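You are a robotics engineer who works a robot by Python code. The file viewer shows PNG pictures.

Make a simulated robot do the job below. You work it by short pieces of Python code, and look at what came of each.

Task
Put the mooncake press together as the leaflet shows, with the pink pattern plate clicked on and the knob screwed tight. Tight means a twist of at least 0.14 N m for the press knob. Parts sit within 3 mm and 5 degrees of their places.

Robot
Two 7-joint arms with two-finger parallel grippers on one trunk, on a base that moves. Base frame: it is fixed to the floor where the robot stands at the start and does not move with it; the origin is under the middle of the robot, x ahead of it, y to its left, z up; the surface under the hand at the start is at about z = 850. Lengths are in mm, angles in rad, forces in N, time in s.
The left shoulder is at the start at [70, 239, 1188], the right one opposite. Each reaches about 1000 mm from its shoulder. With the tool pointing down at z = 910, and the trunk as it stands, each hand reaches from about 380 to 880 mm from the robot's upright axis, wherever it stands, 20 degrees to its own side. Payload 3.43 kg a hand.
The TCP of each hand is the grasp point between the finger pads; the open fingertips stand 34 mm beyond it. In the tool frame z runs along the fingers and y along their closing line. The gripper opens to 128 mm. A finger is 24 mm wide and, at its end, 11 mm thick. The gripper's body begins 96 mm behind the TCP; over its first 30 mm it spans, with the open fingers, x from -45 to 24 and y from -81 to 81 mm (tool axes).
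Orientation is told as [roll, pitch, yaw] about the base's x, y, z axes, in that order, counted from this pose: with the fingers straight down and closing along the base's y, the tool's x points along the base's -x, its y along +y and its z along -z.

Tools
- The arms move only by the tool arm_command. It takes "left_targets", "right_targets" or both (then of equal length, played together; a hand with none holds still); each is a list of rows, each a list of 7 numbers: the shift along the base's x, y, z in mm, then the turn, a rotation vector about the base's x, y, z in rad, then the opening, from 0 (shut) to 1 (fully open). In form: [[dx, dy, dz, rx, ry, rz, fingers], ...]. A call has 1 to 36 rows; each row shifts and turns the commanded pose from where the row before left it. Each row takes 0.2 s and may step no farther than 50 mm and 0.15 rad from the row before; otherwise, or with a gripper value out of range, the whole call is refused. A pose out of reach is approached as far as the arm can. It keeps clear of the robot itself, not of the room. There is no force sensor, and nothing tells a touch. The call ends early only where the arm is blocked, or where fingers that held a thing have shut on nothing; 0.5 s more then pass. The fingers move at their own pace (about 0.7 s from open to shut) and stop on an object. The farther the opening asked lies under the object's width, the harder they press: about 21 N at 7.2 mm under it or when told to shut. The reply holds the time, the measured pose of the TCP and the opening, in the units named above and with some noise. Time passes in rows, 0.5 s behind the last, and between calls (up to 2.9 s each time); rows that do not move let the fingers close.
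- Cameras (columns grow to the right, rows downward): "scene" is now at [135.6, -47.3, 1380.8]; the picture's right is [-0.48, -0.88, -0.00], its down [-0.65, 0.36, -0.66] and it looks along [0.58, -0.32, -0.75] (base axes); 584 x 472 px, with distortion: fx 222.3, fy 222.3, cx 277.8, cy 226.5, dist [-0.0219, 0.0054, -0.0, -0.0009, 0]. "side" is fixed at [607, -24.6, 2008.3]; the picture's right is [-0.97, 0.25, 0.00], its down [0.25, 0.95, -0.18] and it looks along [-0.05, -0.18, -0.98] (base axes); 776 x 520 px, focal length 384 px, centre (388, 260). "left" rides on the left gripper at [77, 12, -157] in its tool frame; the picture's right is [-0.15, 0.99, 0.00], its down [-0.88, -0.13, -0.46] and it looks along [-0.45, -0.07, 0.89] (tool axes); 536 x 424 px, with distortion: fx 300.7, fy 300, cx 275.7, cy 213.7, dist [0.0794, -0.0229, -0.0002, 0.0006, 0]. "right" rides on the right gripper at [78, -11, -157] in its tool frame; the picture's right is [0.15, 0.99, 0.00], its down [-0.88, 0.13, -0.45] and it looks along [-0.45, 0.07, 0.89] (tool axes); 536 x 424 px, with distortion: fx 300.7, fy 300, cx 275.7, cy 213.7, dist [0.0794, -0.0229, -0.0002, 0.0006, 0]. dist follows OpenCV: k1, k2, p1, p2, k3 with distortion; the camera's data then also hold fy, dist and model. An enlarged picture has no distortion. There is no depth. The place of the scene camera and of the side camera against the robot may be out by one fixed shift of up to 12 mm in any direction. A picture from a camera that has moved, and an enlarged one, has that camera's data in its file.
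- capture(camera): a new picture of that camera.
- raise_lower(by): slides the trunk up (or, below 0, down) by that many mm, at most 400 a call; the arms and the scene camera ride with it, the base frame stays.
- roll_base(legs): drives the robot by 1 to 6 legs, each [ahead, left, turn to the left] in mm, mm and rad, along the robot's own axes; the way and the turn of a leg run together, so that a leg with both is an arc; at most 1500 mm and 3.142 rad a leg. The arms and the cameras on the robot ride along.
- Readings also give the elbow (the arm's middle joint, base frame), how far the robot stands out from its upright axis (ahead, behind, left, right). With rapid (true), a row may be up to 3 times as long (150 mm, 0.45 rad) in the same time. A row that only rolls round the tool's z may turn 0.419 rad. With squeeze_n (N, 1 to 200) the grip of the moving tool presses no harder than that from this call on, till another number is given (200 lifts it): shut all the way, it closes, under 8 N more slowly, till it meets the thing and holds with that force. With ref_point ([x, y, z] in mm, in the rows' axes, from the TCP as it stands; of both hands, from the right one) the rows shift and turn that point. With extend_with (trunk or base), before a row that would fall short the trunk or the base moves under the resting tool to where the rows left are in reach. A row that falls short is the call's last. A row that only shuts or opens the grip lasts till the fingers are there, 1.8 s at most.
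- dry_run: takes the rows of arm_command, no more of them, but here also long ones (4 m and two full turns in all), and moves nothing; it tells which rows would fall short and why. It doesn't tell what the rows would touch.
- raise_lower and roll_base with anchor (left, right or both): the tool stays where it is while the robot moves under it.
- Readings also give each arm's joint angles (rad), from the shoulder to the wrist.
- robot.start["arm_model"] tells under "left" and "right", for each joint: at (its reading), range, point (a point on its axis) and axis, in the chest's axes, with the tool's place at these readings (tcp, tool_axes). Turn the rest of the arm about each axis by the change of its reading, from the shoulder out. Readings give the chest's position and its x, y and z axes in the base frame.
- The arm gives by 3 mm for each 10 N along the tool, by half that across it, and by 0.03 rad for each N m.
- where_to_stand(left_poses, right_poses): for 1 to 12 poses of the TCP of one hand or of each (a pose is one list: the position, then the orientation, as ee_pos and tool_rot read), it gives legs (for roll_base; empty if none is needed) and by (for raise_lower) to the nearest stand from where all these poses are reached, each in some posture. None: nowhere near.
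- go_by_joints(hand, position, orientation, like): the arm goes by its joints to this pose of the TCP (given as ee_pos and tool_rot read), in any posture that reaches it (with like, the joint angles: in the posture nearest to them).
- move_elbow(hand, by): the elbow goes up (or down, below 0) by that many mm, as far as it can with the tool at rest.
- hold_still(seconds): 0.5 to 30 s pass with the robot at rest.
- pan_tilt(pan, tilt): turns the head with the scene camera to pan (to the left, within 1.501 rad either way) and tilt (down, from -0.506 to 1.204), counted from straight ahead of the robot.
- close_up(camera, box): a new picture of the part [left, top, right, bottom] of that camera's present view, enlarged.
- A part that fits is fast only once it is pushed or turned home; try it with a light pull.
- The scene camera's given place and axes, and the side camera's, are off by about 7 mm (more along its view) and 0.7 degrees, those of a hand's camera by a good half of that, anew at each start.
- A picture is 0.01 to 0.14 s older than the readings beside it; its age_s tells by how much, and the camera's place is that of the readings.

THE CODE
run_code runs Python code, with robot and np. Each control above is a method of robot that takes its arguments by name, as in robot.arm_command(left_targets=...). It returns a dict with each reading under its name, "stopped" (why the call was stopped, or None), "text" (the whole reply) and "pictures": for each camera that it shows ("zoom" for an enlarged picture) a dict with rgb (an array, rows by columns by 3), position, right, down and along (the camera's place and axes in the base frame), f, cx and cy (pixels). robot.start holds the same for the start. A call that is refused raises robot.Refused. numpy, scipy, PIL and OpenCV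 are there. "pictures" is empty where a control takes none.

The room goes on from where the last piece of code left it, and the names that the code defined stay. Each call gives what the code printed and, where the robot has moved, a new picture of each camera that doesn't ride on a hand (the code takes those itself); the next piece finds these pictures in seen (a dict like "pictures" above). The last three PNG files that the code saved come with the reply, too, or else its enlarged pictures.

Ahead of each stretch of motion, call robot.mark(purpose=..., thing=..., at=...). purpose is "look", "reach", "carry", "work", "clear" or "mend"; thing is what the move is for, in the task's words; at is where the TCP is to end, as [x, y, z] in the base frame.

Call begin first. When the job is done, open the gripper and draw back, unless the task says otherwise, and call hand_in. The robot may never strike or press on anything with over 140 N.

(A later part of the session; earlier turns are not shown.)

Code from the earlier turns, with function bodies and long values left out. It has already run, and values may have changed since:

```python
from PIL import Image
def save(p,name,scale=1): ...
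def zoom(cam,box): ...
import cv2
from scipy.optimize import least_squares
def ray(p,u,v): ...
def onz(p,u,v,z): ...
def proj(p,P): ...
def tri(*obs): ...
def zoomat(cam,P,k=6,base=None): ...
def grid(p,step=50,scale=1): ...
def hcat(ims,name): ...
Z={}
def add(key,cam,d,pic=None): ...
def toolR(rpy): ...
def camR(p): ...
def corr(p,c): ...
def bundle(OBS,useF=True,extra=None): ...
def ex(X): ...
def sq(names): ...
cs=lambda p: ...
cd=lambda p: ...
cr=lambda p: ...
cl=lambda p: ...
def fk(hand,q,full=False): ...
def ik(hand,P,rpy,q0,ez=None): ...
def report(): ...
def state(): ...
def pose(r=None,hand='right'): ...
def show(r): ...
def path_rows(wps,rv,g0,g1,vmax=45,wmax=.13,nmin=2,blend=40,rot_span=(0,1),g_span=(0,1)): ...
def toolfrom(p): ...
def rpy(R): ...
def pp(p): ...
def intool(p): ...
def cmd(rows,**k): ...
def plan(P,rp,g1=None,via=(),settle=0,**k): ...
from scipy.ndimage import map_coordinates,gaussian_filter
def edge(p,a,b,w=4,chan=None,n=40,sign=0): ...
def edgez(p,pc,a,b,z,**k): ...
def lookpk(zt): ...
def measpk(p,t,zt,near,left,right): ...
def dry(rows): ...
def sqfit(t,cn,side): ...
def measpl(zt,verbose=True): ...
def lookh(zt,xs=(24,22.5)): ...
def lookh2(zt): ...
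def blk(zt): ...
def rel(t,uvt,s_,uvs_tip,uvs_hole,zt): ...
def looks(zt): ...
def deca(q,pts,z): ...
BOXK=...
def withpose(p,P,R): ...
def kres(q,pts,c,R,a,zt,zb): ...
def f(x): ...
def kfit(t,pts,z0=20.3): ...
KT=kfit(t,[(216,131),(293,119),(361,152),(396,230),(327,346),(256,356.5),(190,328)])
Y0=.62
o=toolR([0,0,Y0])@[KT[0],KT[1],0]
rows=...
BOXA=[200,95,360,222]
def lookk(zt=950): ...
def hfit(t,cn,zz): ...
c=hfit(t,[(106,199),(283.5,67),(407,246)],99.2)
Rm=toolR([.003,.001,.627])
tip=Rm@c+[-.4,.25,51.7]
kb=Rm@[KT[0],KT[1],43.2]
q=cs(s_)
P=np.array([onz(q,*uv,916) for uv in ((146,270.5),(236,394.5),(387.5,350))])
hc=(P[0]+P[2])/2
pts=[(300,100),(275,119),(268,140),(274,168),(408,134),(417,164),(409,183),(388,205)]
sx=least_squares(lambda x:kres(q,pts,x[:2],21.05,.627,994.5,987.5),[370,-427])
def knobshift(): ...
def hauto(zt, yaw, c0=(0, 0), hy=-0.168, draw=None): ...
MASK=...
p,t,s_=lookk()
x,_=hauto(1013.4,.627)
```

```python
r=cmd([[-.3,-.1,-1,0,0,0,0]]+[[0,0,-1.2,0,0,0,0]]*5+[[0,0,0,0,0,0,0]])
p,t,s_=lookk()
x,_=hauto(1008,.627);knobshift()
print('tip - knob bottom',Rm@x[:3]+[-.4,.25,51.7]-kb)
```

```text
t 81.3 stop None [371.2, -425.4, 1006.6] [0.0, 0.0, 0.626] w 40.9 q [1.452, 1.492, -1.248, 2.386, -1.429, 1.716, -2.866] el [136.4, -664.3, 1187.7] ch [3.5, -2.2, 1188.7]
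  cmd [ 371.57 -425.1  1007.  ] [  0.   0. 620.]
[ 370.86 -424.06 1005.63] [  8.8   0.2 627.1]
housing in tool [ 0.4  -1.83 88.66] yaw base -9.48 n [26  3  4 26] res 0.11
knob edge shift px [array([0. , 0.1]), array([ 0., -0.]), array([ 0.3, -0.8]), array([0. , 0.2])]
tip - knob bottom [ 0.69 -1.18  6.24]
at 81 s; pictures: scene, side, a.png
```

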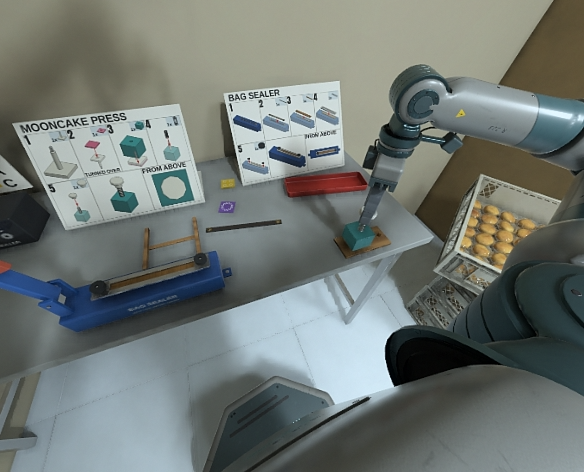

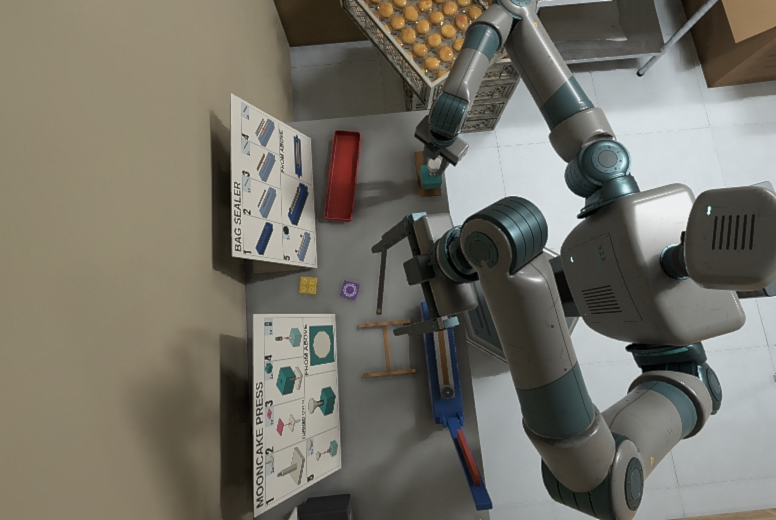

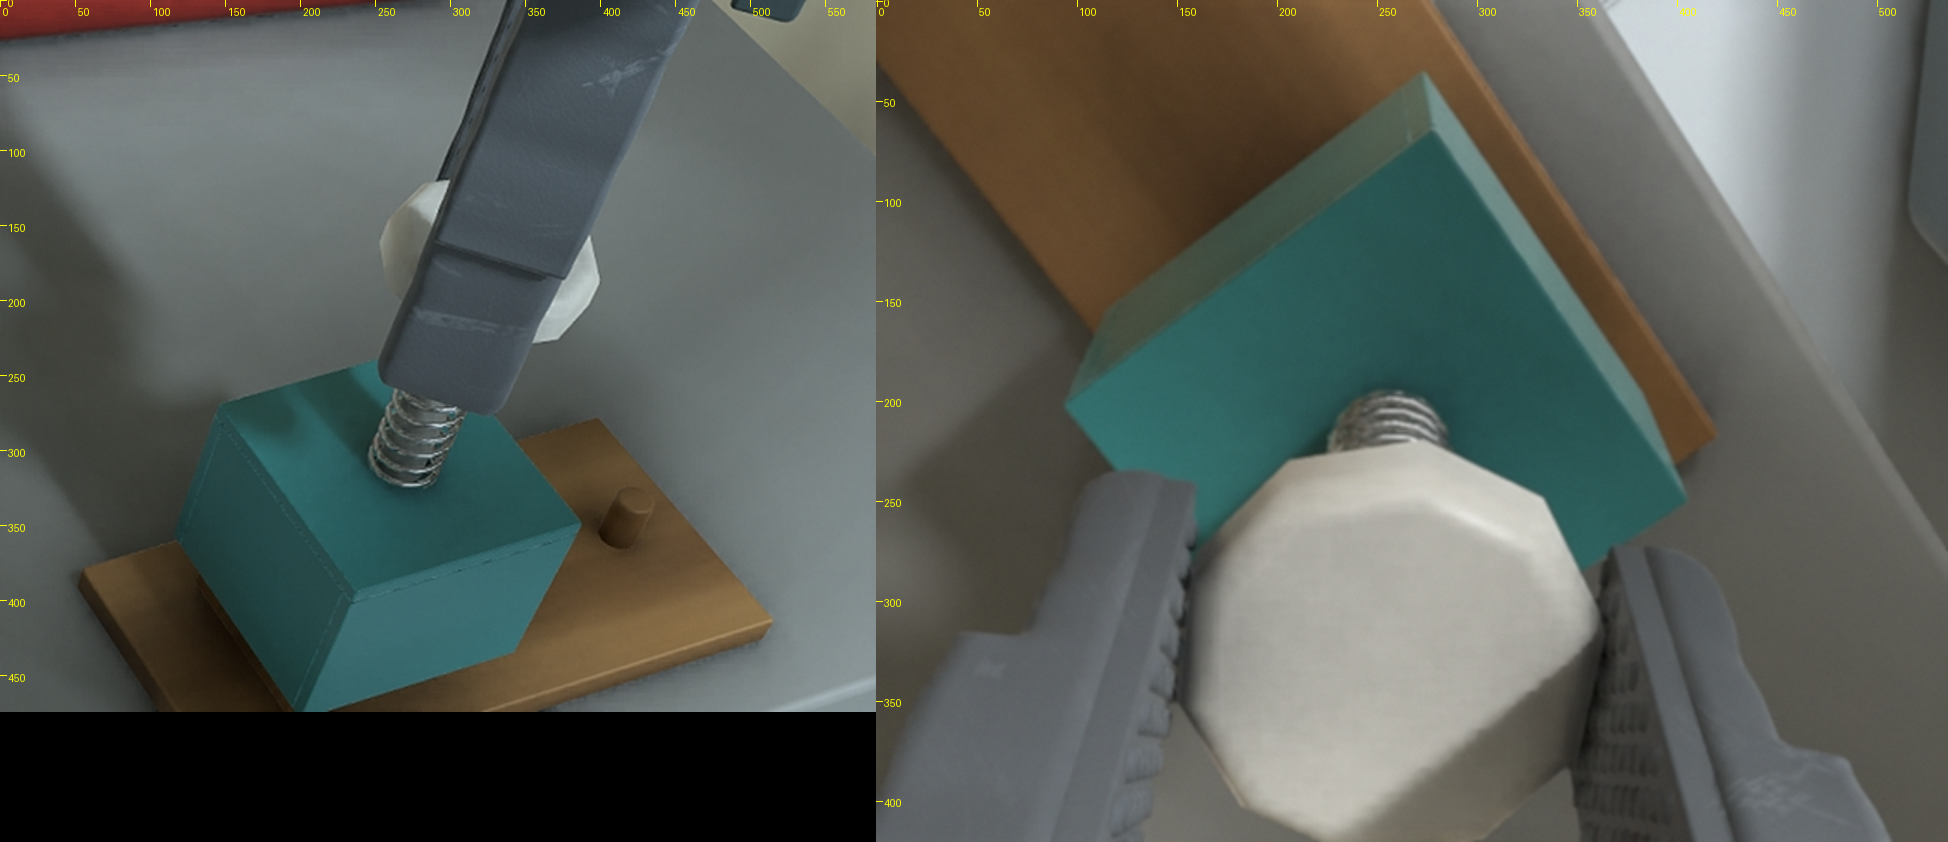

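```python
r=cmd([[.6,-.7,-.5,0,0,0,0]]+[[0,0,-1,0,0,0,0]]*3+[[0,0,0,0,0,0,0]])
p,t,s_=lookk()
x,_=hauto(1005,.627);knobshift()
print('tip - knob bottom',Rm@x[:3]+[-.4,.25,51.7]-kb)
```

```text
t 82.3 stop None [371.4, -426.1, 1005.3] [0.008, -0.001, 0.626] w 40.9 q [1.447, 1.494, -1.248, 2.375, -1.428, 1.712, -2.876] el [136.4, -664.3, 1187.7] ch [2.6, -2.2, 1188.6]
  cmd [ 372.17 -425.8  1003.5 ] [  0.   0. 620.]
[ 369.9  -425.91 1004.99] [ 13.1   1.4 625.6]
housing in tool [ 0.48 -1.7  88.84] yaw base -9.45 n [26  3  4 26] res 0.1
knob edge shift px [array([0. , 0.1]), array([ 0., -0.]), array([ 0.4, -0.9]), array([0. , 0.2])]
tip - knob bottom [ 0.56 -1.12  6.06]
at 82 s; pictures: scene, side, a.png
```

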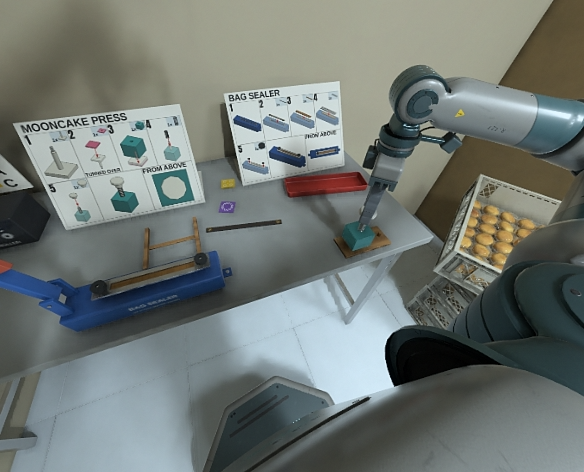

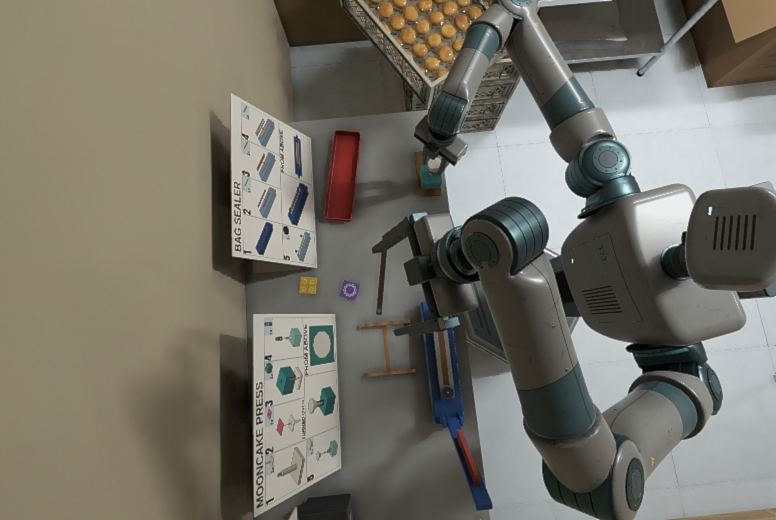

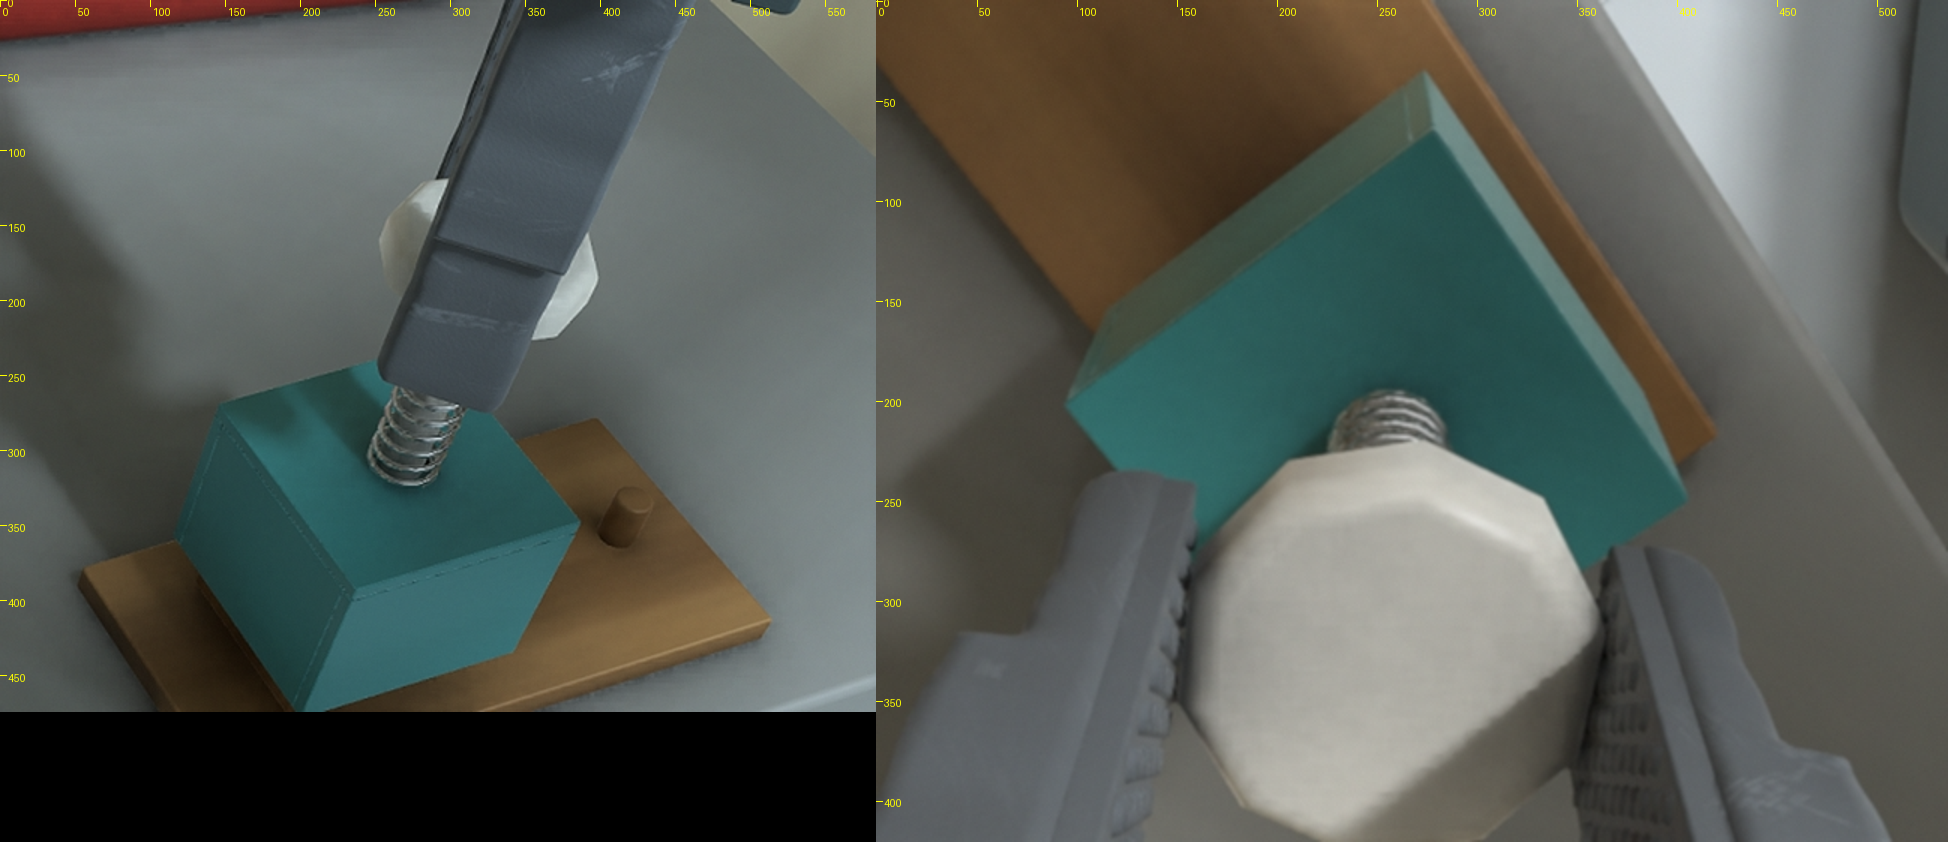

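```python
robot.mark(purpose='work',thing='screw the press knob tight',at=[371.5,-426,1001])
def turn(ang,dz,step=.26,g=0,dxy=(0,0)):
    n=int(np.ceil(abs(ang)/step))+1
    w=np.ones(n);w[0]=w[-1]=.5;w/=w.sum()
    rows=[[dxy[0]*k,dxy[1]*k,dz*k,0,0,ang*k,g] for k in w]
    return rows
rows=turn(-1.65,-.4,dxy=(-.5,-.2))
if dry(rows): r=cmd(rows)
p,t,s_=lookk()
x,_=hauto(1005,r['right_tool_rot'][2]);knobshift()
```

```text
8 every row is in reach
t 84.5 stop None [369.0, -427.3, 1005.4] [0.003, 0.0, -1.029] w 40.9 q [1.391, 1.494, -1.187, 2.382, -1.436, 1.717, -1.218] el [134.5, -664.6, 1191.3] ch [3.8, -2.6, 1187.6]
  cmd [ 371.67 -426.   1003.1 ] [    0.     0. -1030.]
[ 371.41 -428.24 1004.84] [    5.9    -0.4 -1029.7]
housing in tool [-2.44 -3.42 87.19] yaw base -10.36 n [26 25  2  0] res 0.08
knob edge shift px [array([-0. , -0.1]), array([-0. ,  0.1]), array([-0.1,  0.2]), array([0.1, 0.4])]
at 84 s; pictures: scene, side, a.png
```

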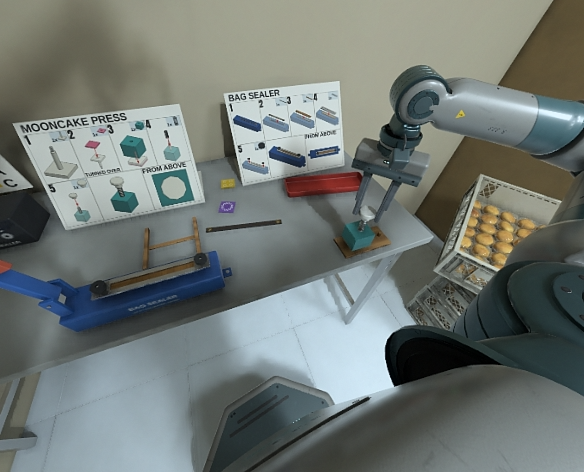

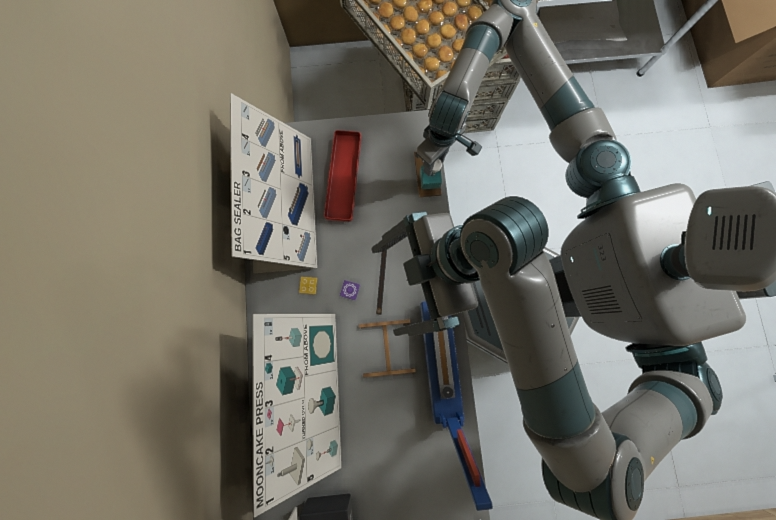

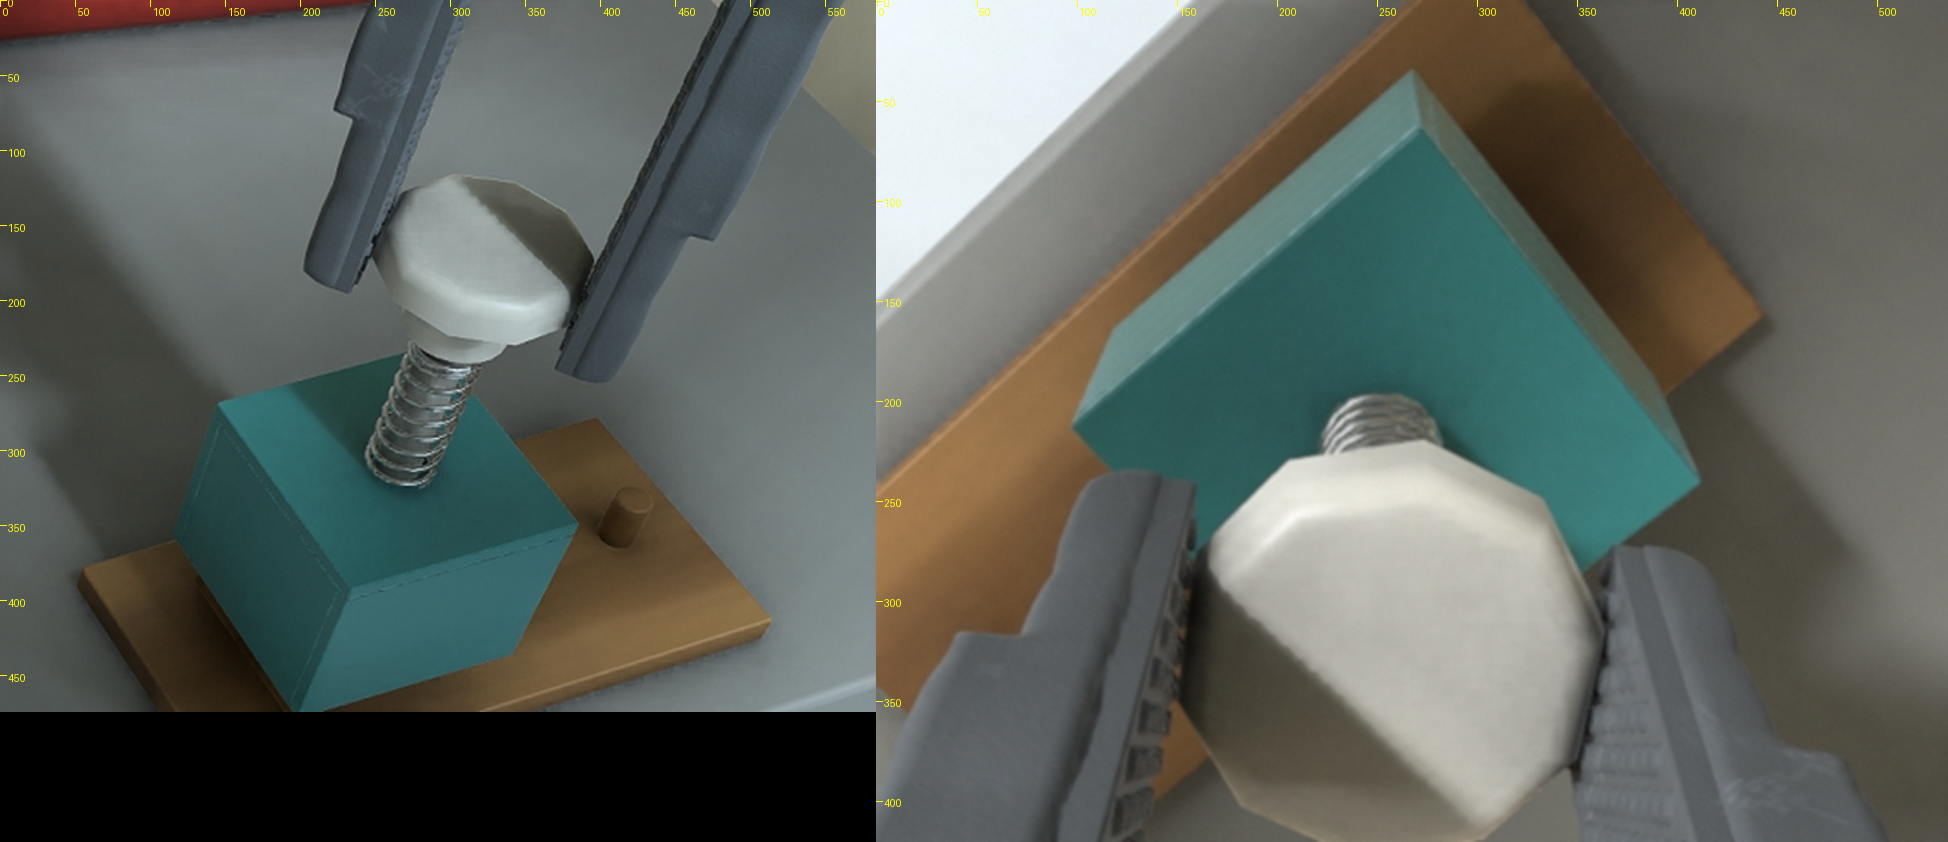

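```python
def hfit2(t,cn):
    f=lambda z:np.array([onz(t,*uv,z) for uv in cn])
    z=least_squares(lambda x:[np.linalg.norm(f(x[0])[0]-f(x[0])[2])/2**.5-56.97],[90.]).x[0];return hfit(t,cn,z)
hfit2(t,[(102,193),(281,60),(405.5,241)]);hfit2(t,[(95,202),(279,64),(406,249)]);hfit2(t,[(98,213),(271,63),(412,240)])
S=robot.capture(camera='scene')['pictures']['scene']
s2=zoomat('scene',[372,-427,950],k=12,base=cs(S));grid(s2,scale=2).save('a.png');Z['sc1','scene']=s2
```

```text
housing in tool [-0.13 -0.23 97.7 ] [56.7  56.95] 56.97000000121299
housing in tool [-0.37 -1.01 90.85] [57.2  56.86] 56.9700000040576
housing in tool [-0.26 -0.05 90.31] [57.05 57.02] 56.969999999506804
at 84 s; pictures: a.png
```

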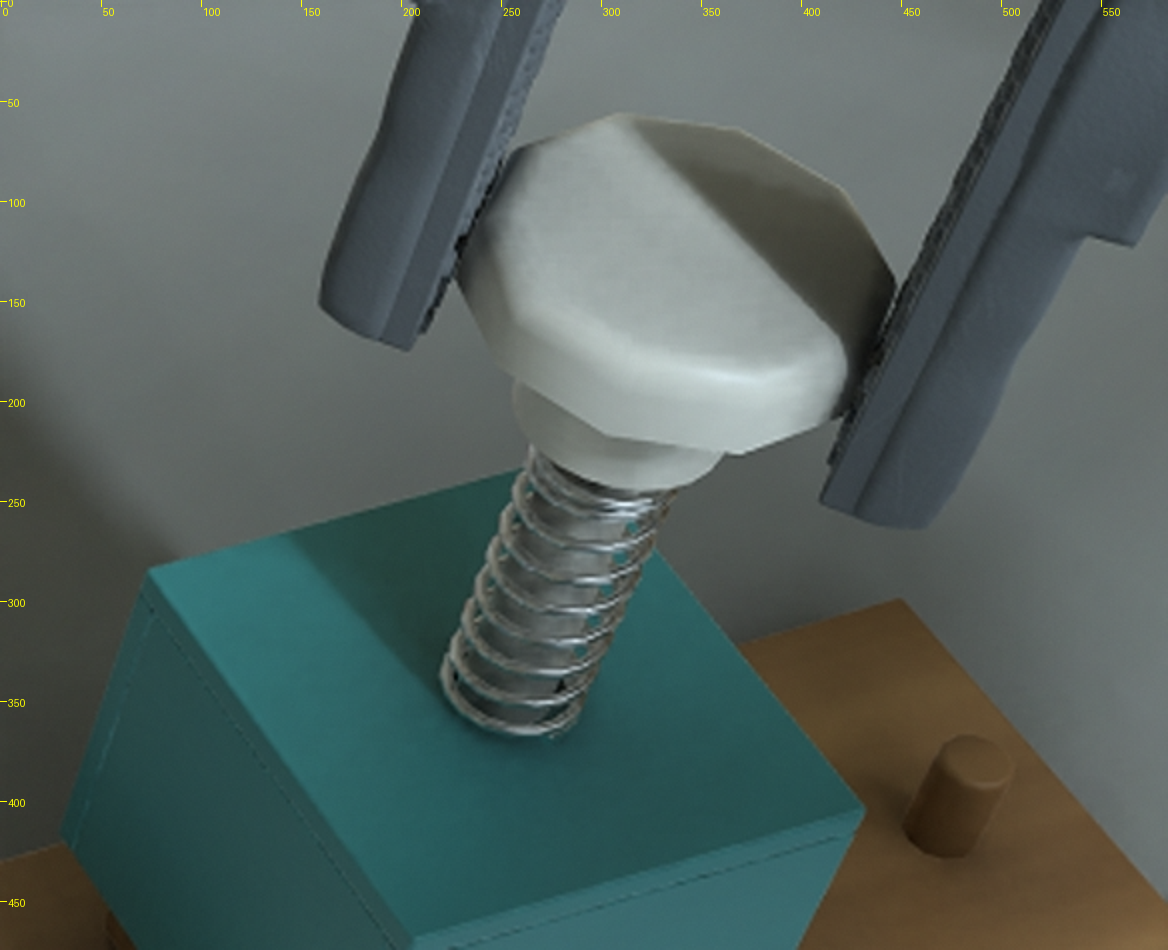

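```python
pA=zoom('right',BOXA)
rows=turn(-np.pi,-1.0,step=.3)
if dry(rows): r=cmd(rows)
p,t,s_=lookk();knobshift()
S=robot.capture(camera='scene')['pictures']['scene']
s2=zoomat('scene',[372,-427,950],k=12,base=cs(S));grid(s2,scale=2).save('b.png');Z['sc2','scene']=s2
```

```text
12 every row is in reach
t 87.4 stop None [370.4, -425.7, 1004.5] [0.0, -0.002, 2.116] w 40.9 q [1.412, 1.489, -1.211, 2.379, -1.433, 1.719, 1.922] el [138.3, -662.5, 1188.8] ch [4.1, -1.0, 1186.9]
  cmd [ 371.67 -426.   1002.1 ] [   0.     0.  2111.6]
[ 371.53 -425.52 1005.63] [   5.4   -0.3 2115.9]
knob edge shift px [array([-0. , -0.1]), array([-0. ,  0.1]), array([-0.1,  0.3]), array([0.1, 0.3])]
at 87 s; pictures: scene, side, a.png, b.png
```

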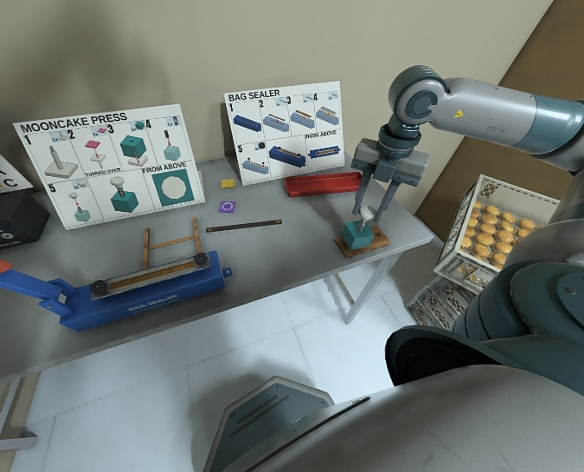

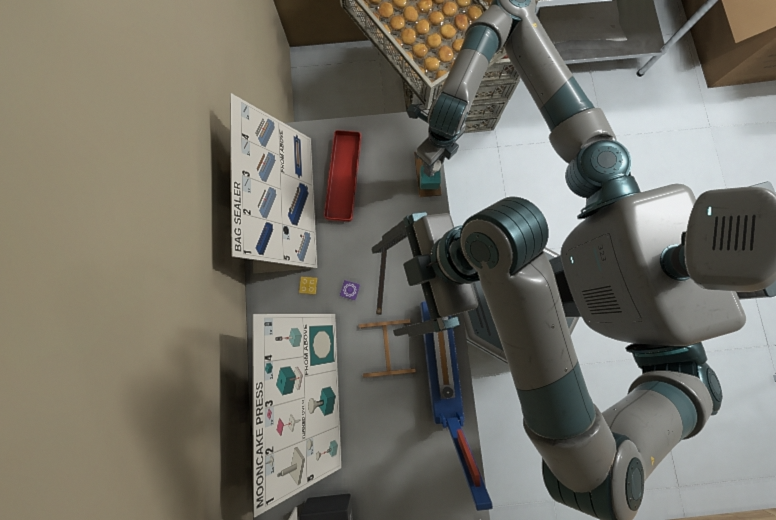

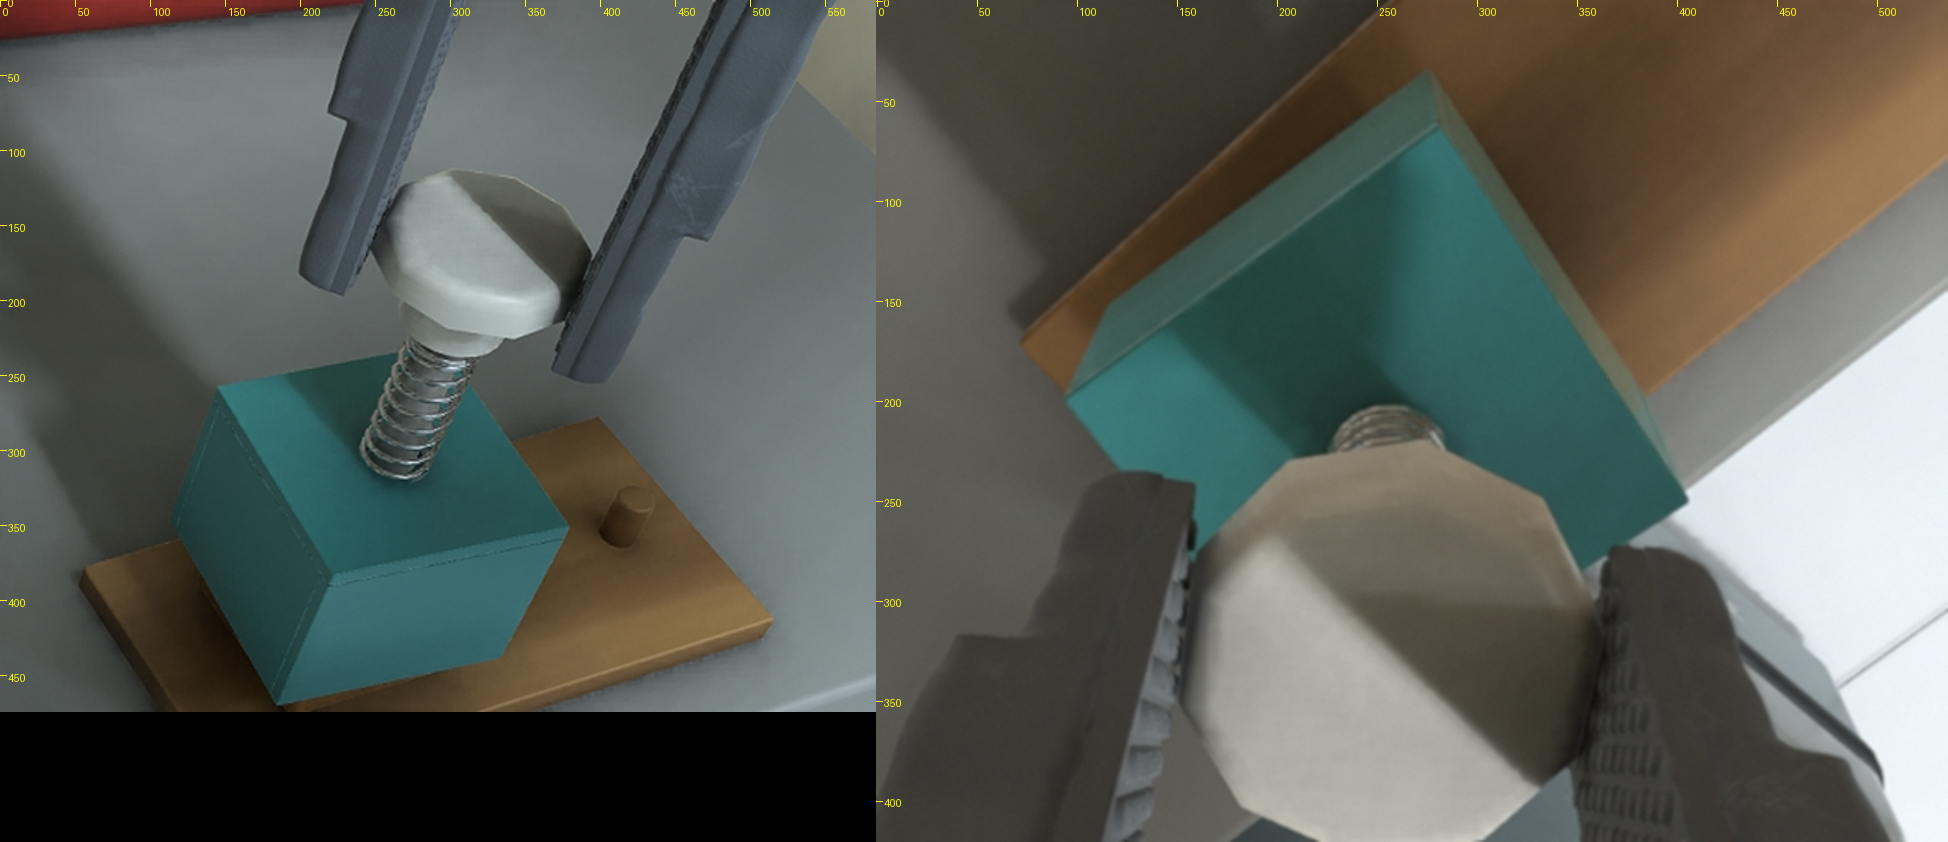

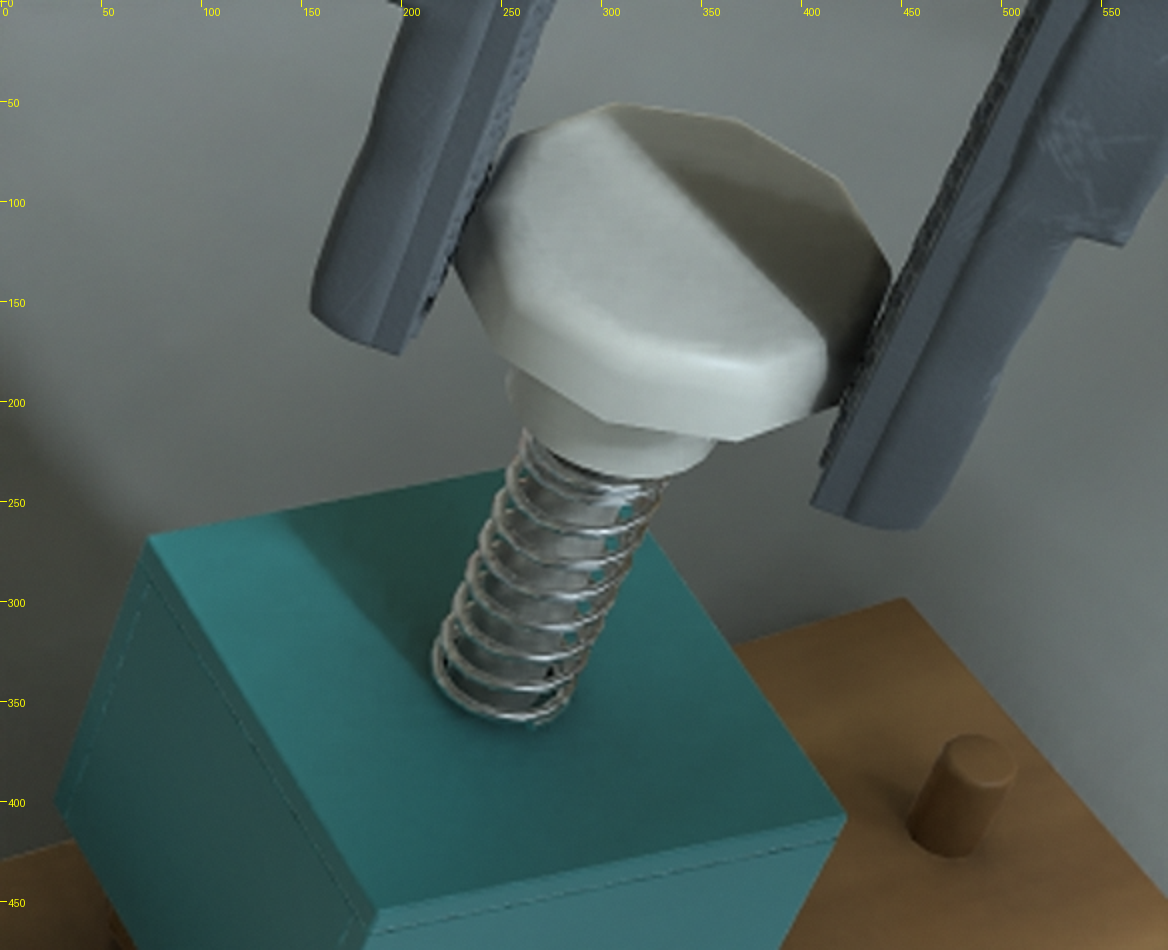

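```python
def hedge(p,cn,verbose=True):
    t=intool(p);im=np.asarray(p['rgb'],float);G=[gaussian_filter(im[...,k],.8) for k in range(3)]
    P=np.array([onz(t,*uv,90) for uv in cn]);c=(P[0]+P[2])/2;e=P[1]-P[0]
    x=np.r_[c,np.arctan2(e[1],e[0])]
    def segs(x):
        return [(x[:3]+28.45*np.array([np.cos(a),np.sin(a),0]),np.array([-np.sin(a),np.cos(a),0])) for a in x[3]+np.arange(4)*np.pi/2]
    for w in (3.5,2.5):
        M=[]
        for k,(m,e) in enumerate(segs(x)):
            for s_ in np.linspace(-27,27,55):
                u=proj(t,m+e*s_)[0];d=proj(t,m+e*(s_+1))[0]-u;d/=np.linalg.norm(d);nn=np.array([-d[1],d[0]])
                if not(8<u[0]<528 and 8<u[1]<412) or cv2.pointPolygonTest(MASK,(float(u[0]),float(u[1])),True)>-5:continue
                ts=np.arange(-w,w+.01,.05);pr=np.array([map_coordinates(g,[u[1]+ts*nn[1],u[0]+ts*nn[0]],order=3,prefilter=False) for g in G])
                gr=np.abs(np.gradient(pr[0]-.5*pr[1]));M.append((k,u+nn*ts[np.argmax(gr)]))
        def f(y):
            S=[proj(t,[m-e*20,m+e*20]) for m,e in segs(y)];r=[]
            for k,u in M:
                a,b=S[k];d=(b-a)/np.linalg.norm(b-a);r.append(d[0]*(u-a)[1]-d[1]*(u-a)[0])
            return r
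        s=least_squares(f,x,loss='cauchy',f_scale=.4,x_scale=[1,1,1,.03]);x=s.x
    print(x[:3],round(np.degrees(x[3])%90,2),np.bincount([k for k,u in M],minlength=4),np.median(np.abs(s.fun)).round(2));return x
hedge(pA,[(98,213),(271,63),(412,240)]);hedge(p,[(95,200),(281,61.5),(406,249.5)])
pB=p
a=Z['sc1','scene']['rgb'][170:310,225:385];b=Z['sc2','scene']['rgb'][164:304,222:382]
Image.fromarray(np.hstack([a,b])).resize((1920,840),Image.BICUBIC).save('a.png')
```

```text
[ 0.17 -0.07 89.09] 41.34 [55 10  6 55] 0.1
[ 0.61 -1.06 88.75] 45.89 [55  7 10 55] 0.1
at 87 s; pictures: a.png
```

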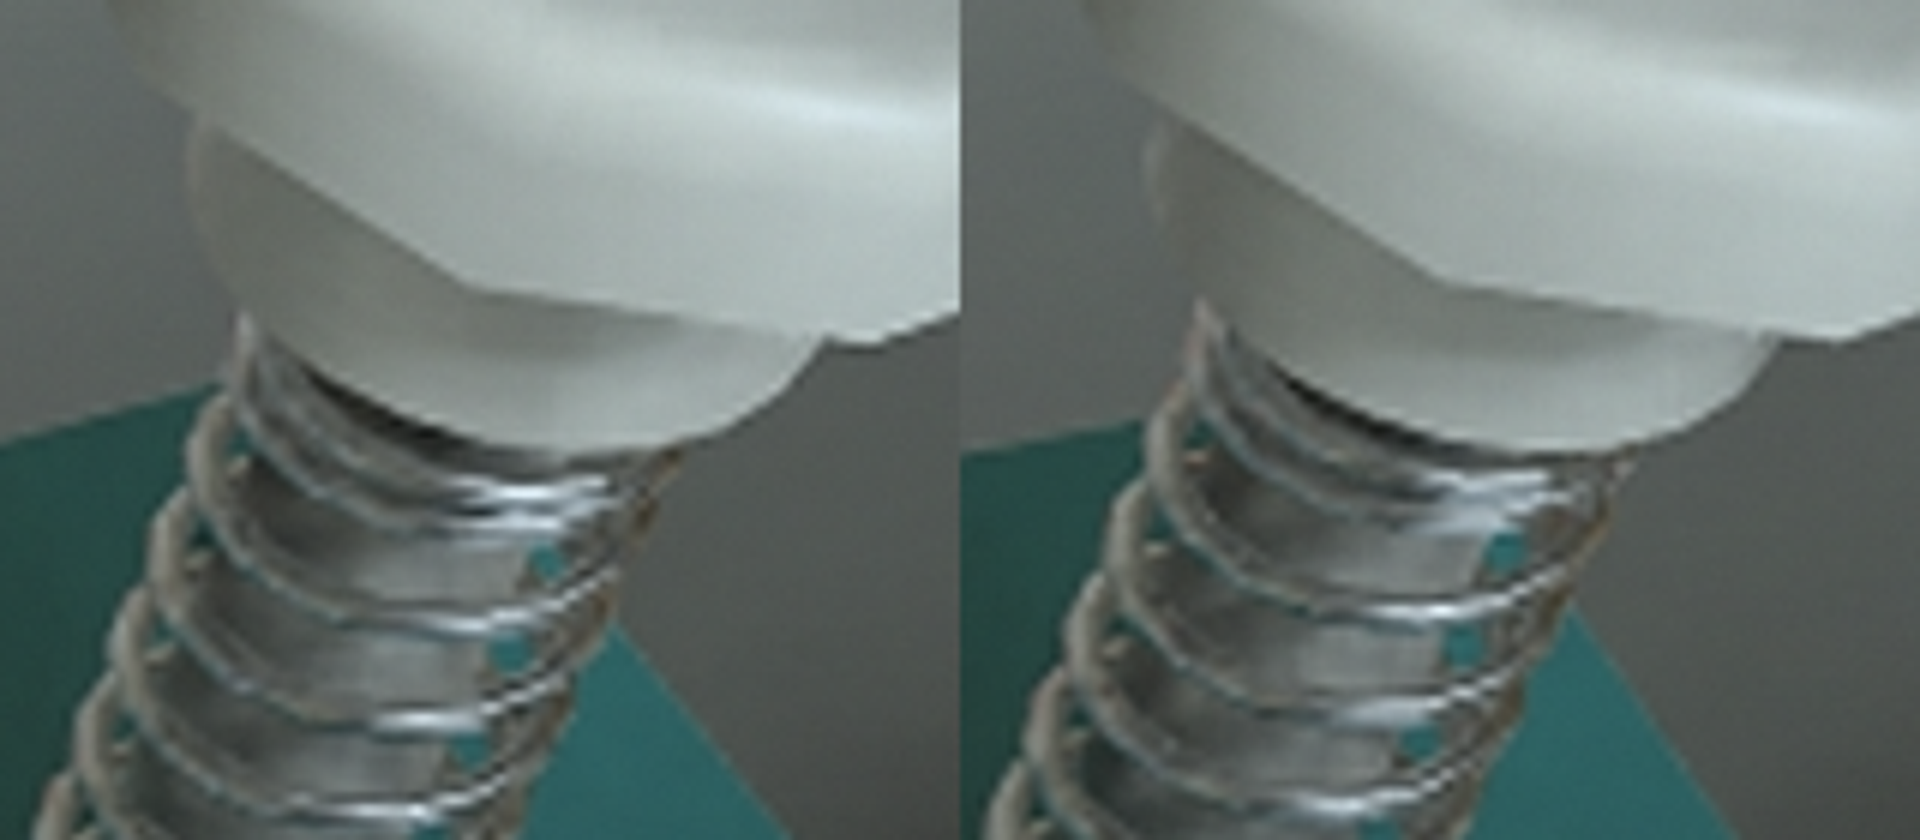

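```python
STK=np.radians(324)
rows=turn(-.93,0,step=.3)
if dry(rows): r=cmd(rows)
pC=zoom('right',BOXA)
rows=[[0,0,0,0,0,0,.44]]+turn(STK,1.5,step=.4,g=.44,dxy=(-.1,-.5))+[[0,0,0,0,0,0,.44]]
if dry(rows): r=cmd(rows)
p,t,s_=lookk()
hcat([grid(pC,scale=1.5),grid(zoom('right',BOXK),scale=2)],'b.png')
```

```text
5 every row is in reach
t 88.9 stop None [370.4, -425.5, 1004.3] [-0.002, -0.002, 1.182] w 40.9 q [1.382, 1.491, -1.18, 2.382, -1.436, 1.719, 2.857] el [134.6, -663.7, 1187.2] ch [4.3, -1.3, 1186.9]
  cmd [ 371.67 -426.   1002.1 ] [   0.     0.  1181.6]
18 every row is in reach
t 93.3 stop None [371.4, -426.4, 1004.3] [0.0, 0.0, 0.556] w 56.7 q [1.304, 1.491, -1.108, 2.386, -1.447, 1.719, -2.798] el [134.5, -665.3, 1186.1] ch [4.1, -4.2, 1189.4]
  cmd [ 371.57 -426.5  1003.6 ] [  0.    0.  553.3]
[ 371.21 -427.47 1003.05] [  1.7  -1.2 554.8]
at 93 s; pictures: scene, side, a.png, b.png
```

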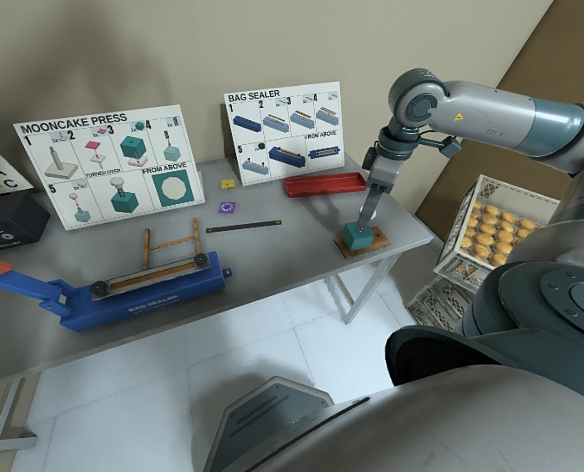

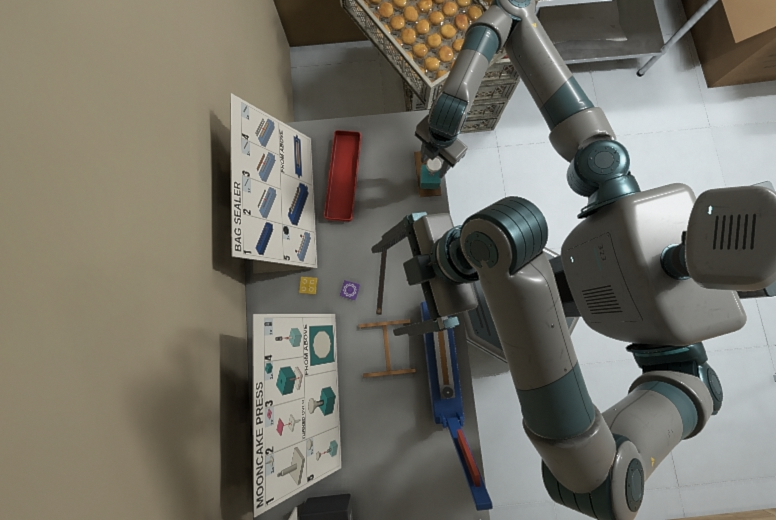

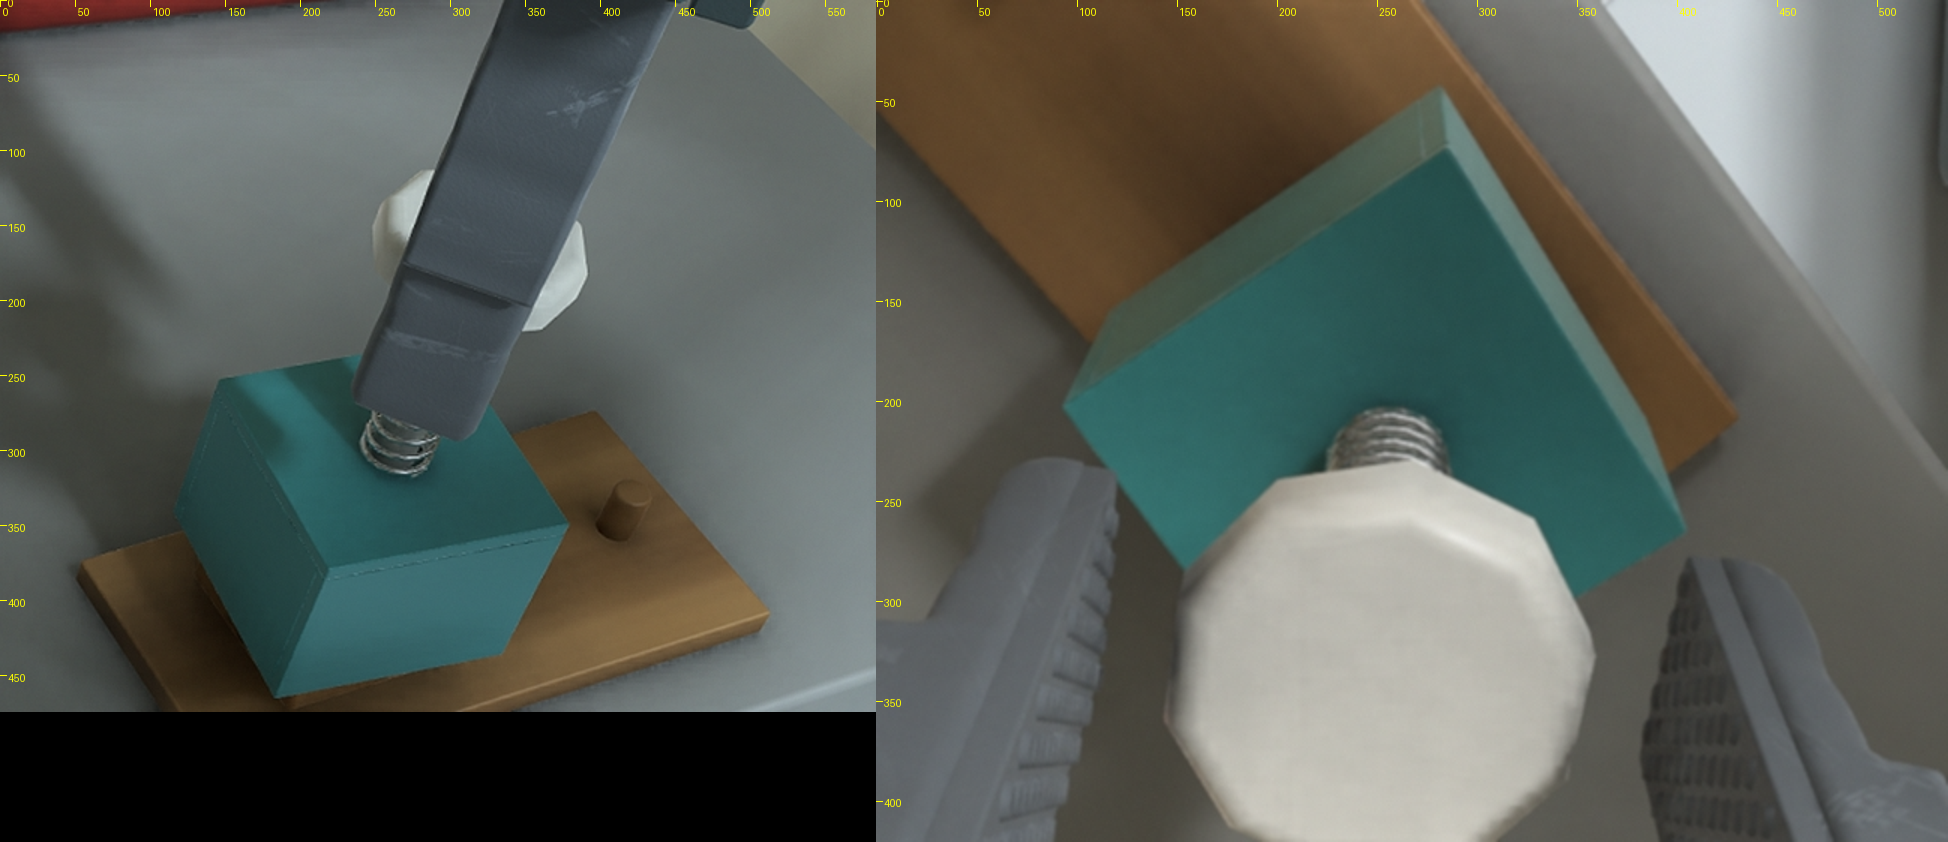

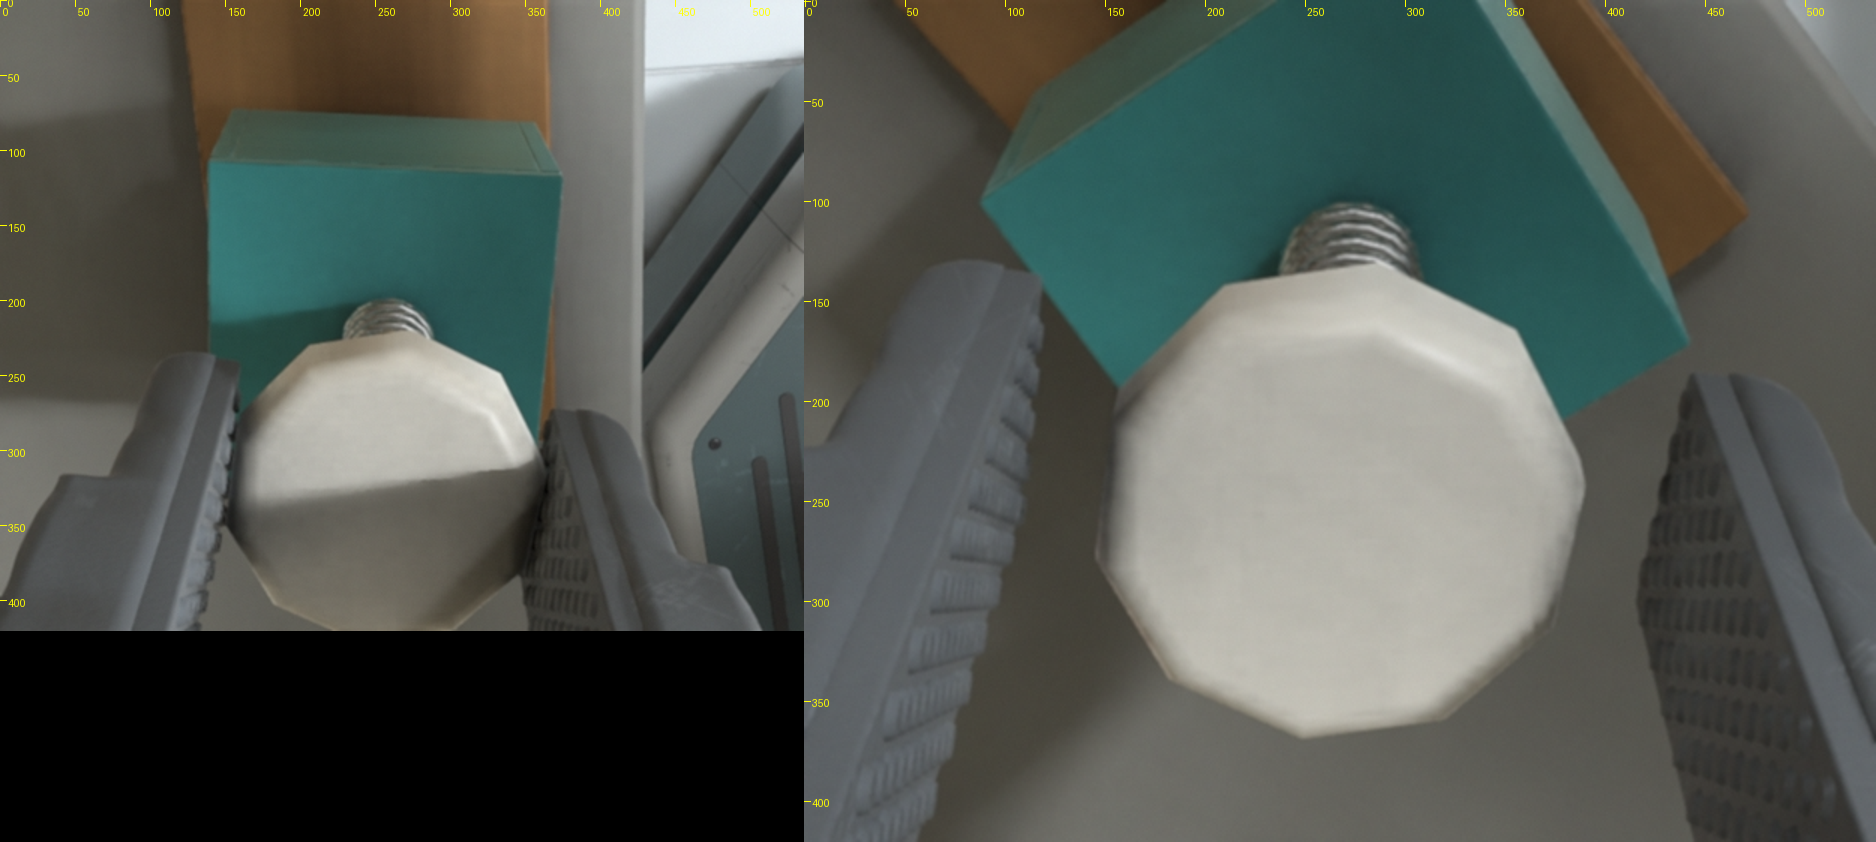

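```python
pk=zoom('right',BOXK)
k=kfit(intool(pk),[(210,142),(286,131),(356,164),(390,242),(375,311),(320,359),(249,368.5),(183,340),(146,278),(157,196)])
hedge(pC,[(139,106),(375,116),(352,330)]);hedge(p,[(93,202),(286,72),(406,266)])
r=cmd([[1.3,0,0,0,0,0,.4],[0,0,0,0,0,0,0]],squeeze_n=10)
pD=zoom('right',BOXA);kD=zoom('right',BOXK)
rows=turn(-(STK-.93),-2.0,step=.34)
if dry(rows): r=cmd(rows)
pE=zoom('right',BOXA);kE=zoom('right',BOXK)
S=robot.capture(camera='scene')['pictures']['scene']
s2=zoomat('scene',[372,-427,950],k=12,base=cs(S));grid(s2,scale=2).save('b.png');Z['sc3','scene']=s2
hcat([grid(pD,scale=1.7),grid(pE,scale=1.7)],'a.png')
```

```text
knob in tool [-1.18 -0.76] deg -0.08 z 19.15 0.7
[ 0.23 -1.12 88.57] 83.62 [38  0 30 55] 0.1
[-1.09 -1.13 85.92] 47.85 [55  2  8 55] 0.1
t 94.7 stop None [372.1, -426.4, 1002.9] [0.003, 0.0, 0.56] w 40.7 q [1.302, 1.489, -1.108, 2.379, -1.443, 1.717, -2.805] el [134.2, -664.7, 1186.9] ch [4.2, -4.2, 1189.4]
  cmd [ 372.87 -426.5  1003.6 ] [  0.    0.  553.3]
15 every row is in reach
t 98.3 stop None [371.7, -425.0, 1001.9] [0.002, 0.001, 2.107] w 40.7 q [1.295, 1.485, -1.101, 2.382, -1.447, 1.723, 1.934] el [137.6, -666.7, 1183.5] ch [2.6, -2.4, 1188.3]
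  cmd [ 372.87 -426.5  1001.6 ] [   0.     0.  2111.6]
at 98 s; pictures: scene, side, b.png, a.png
```

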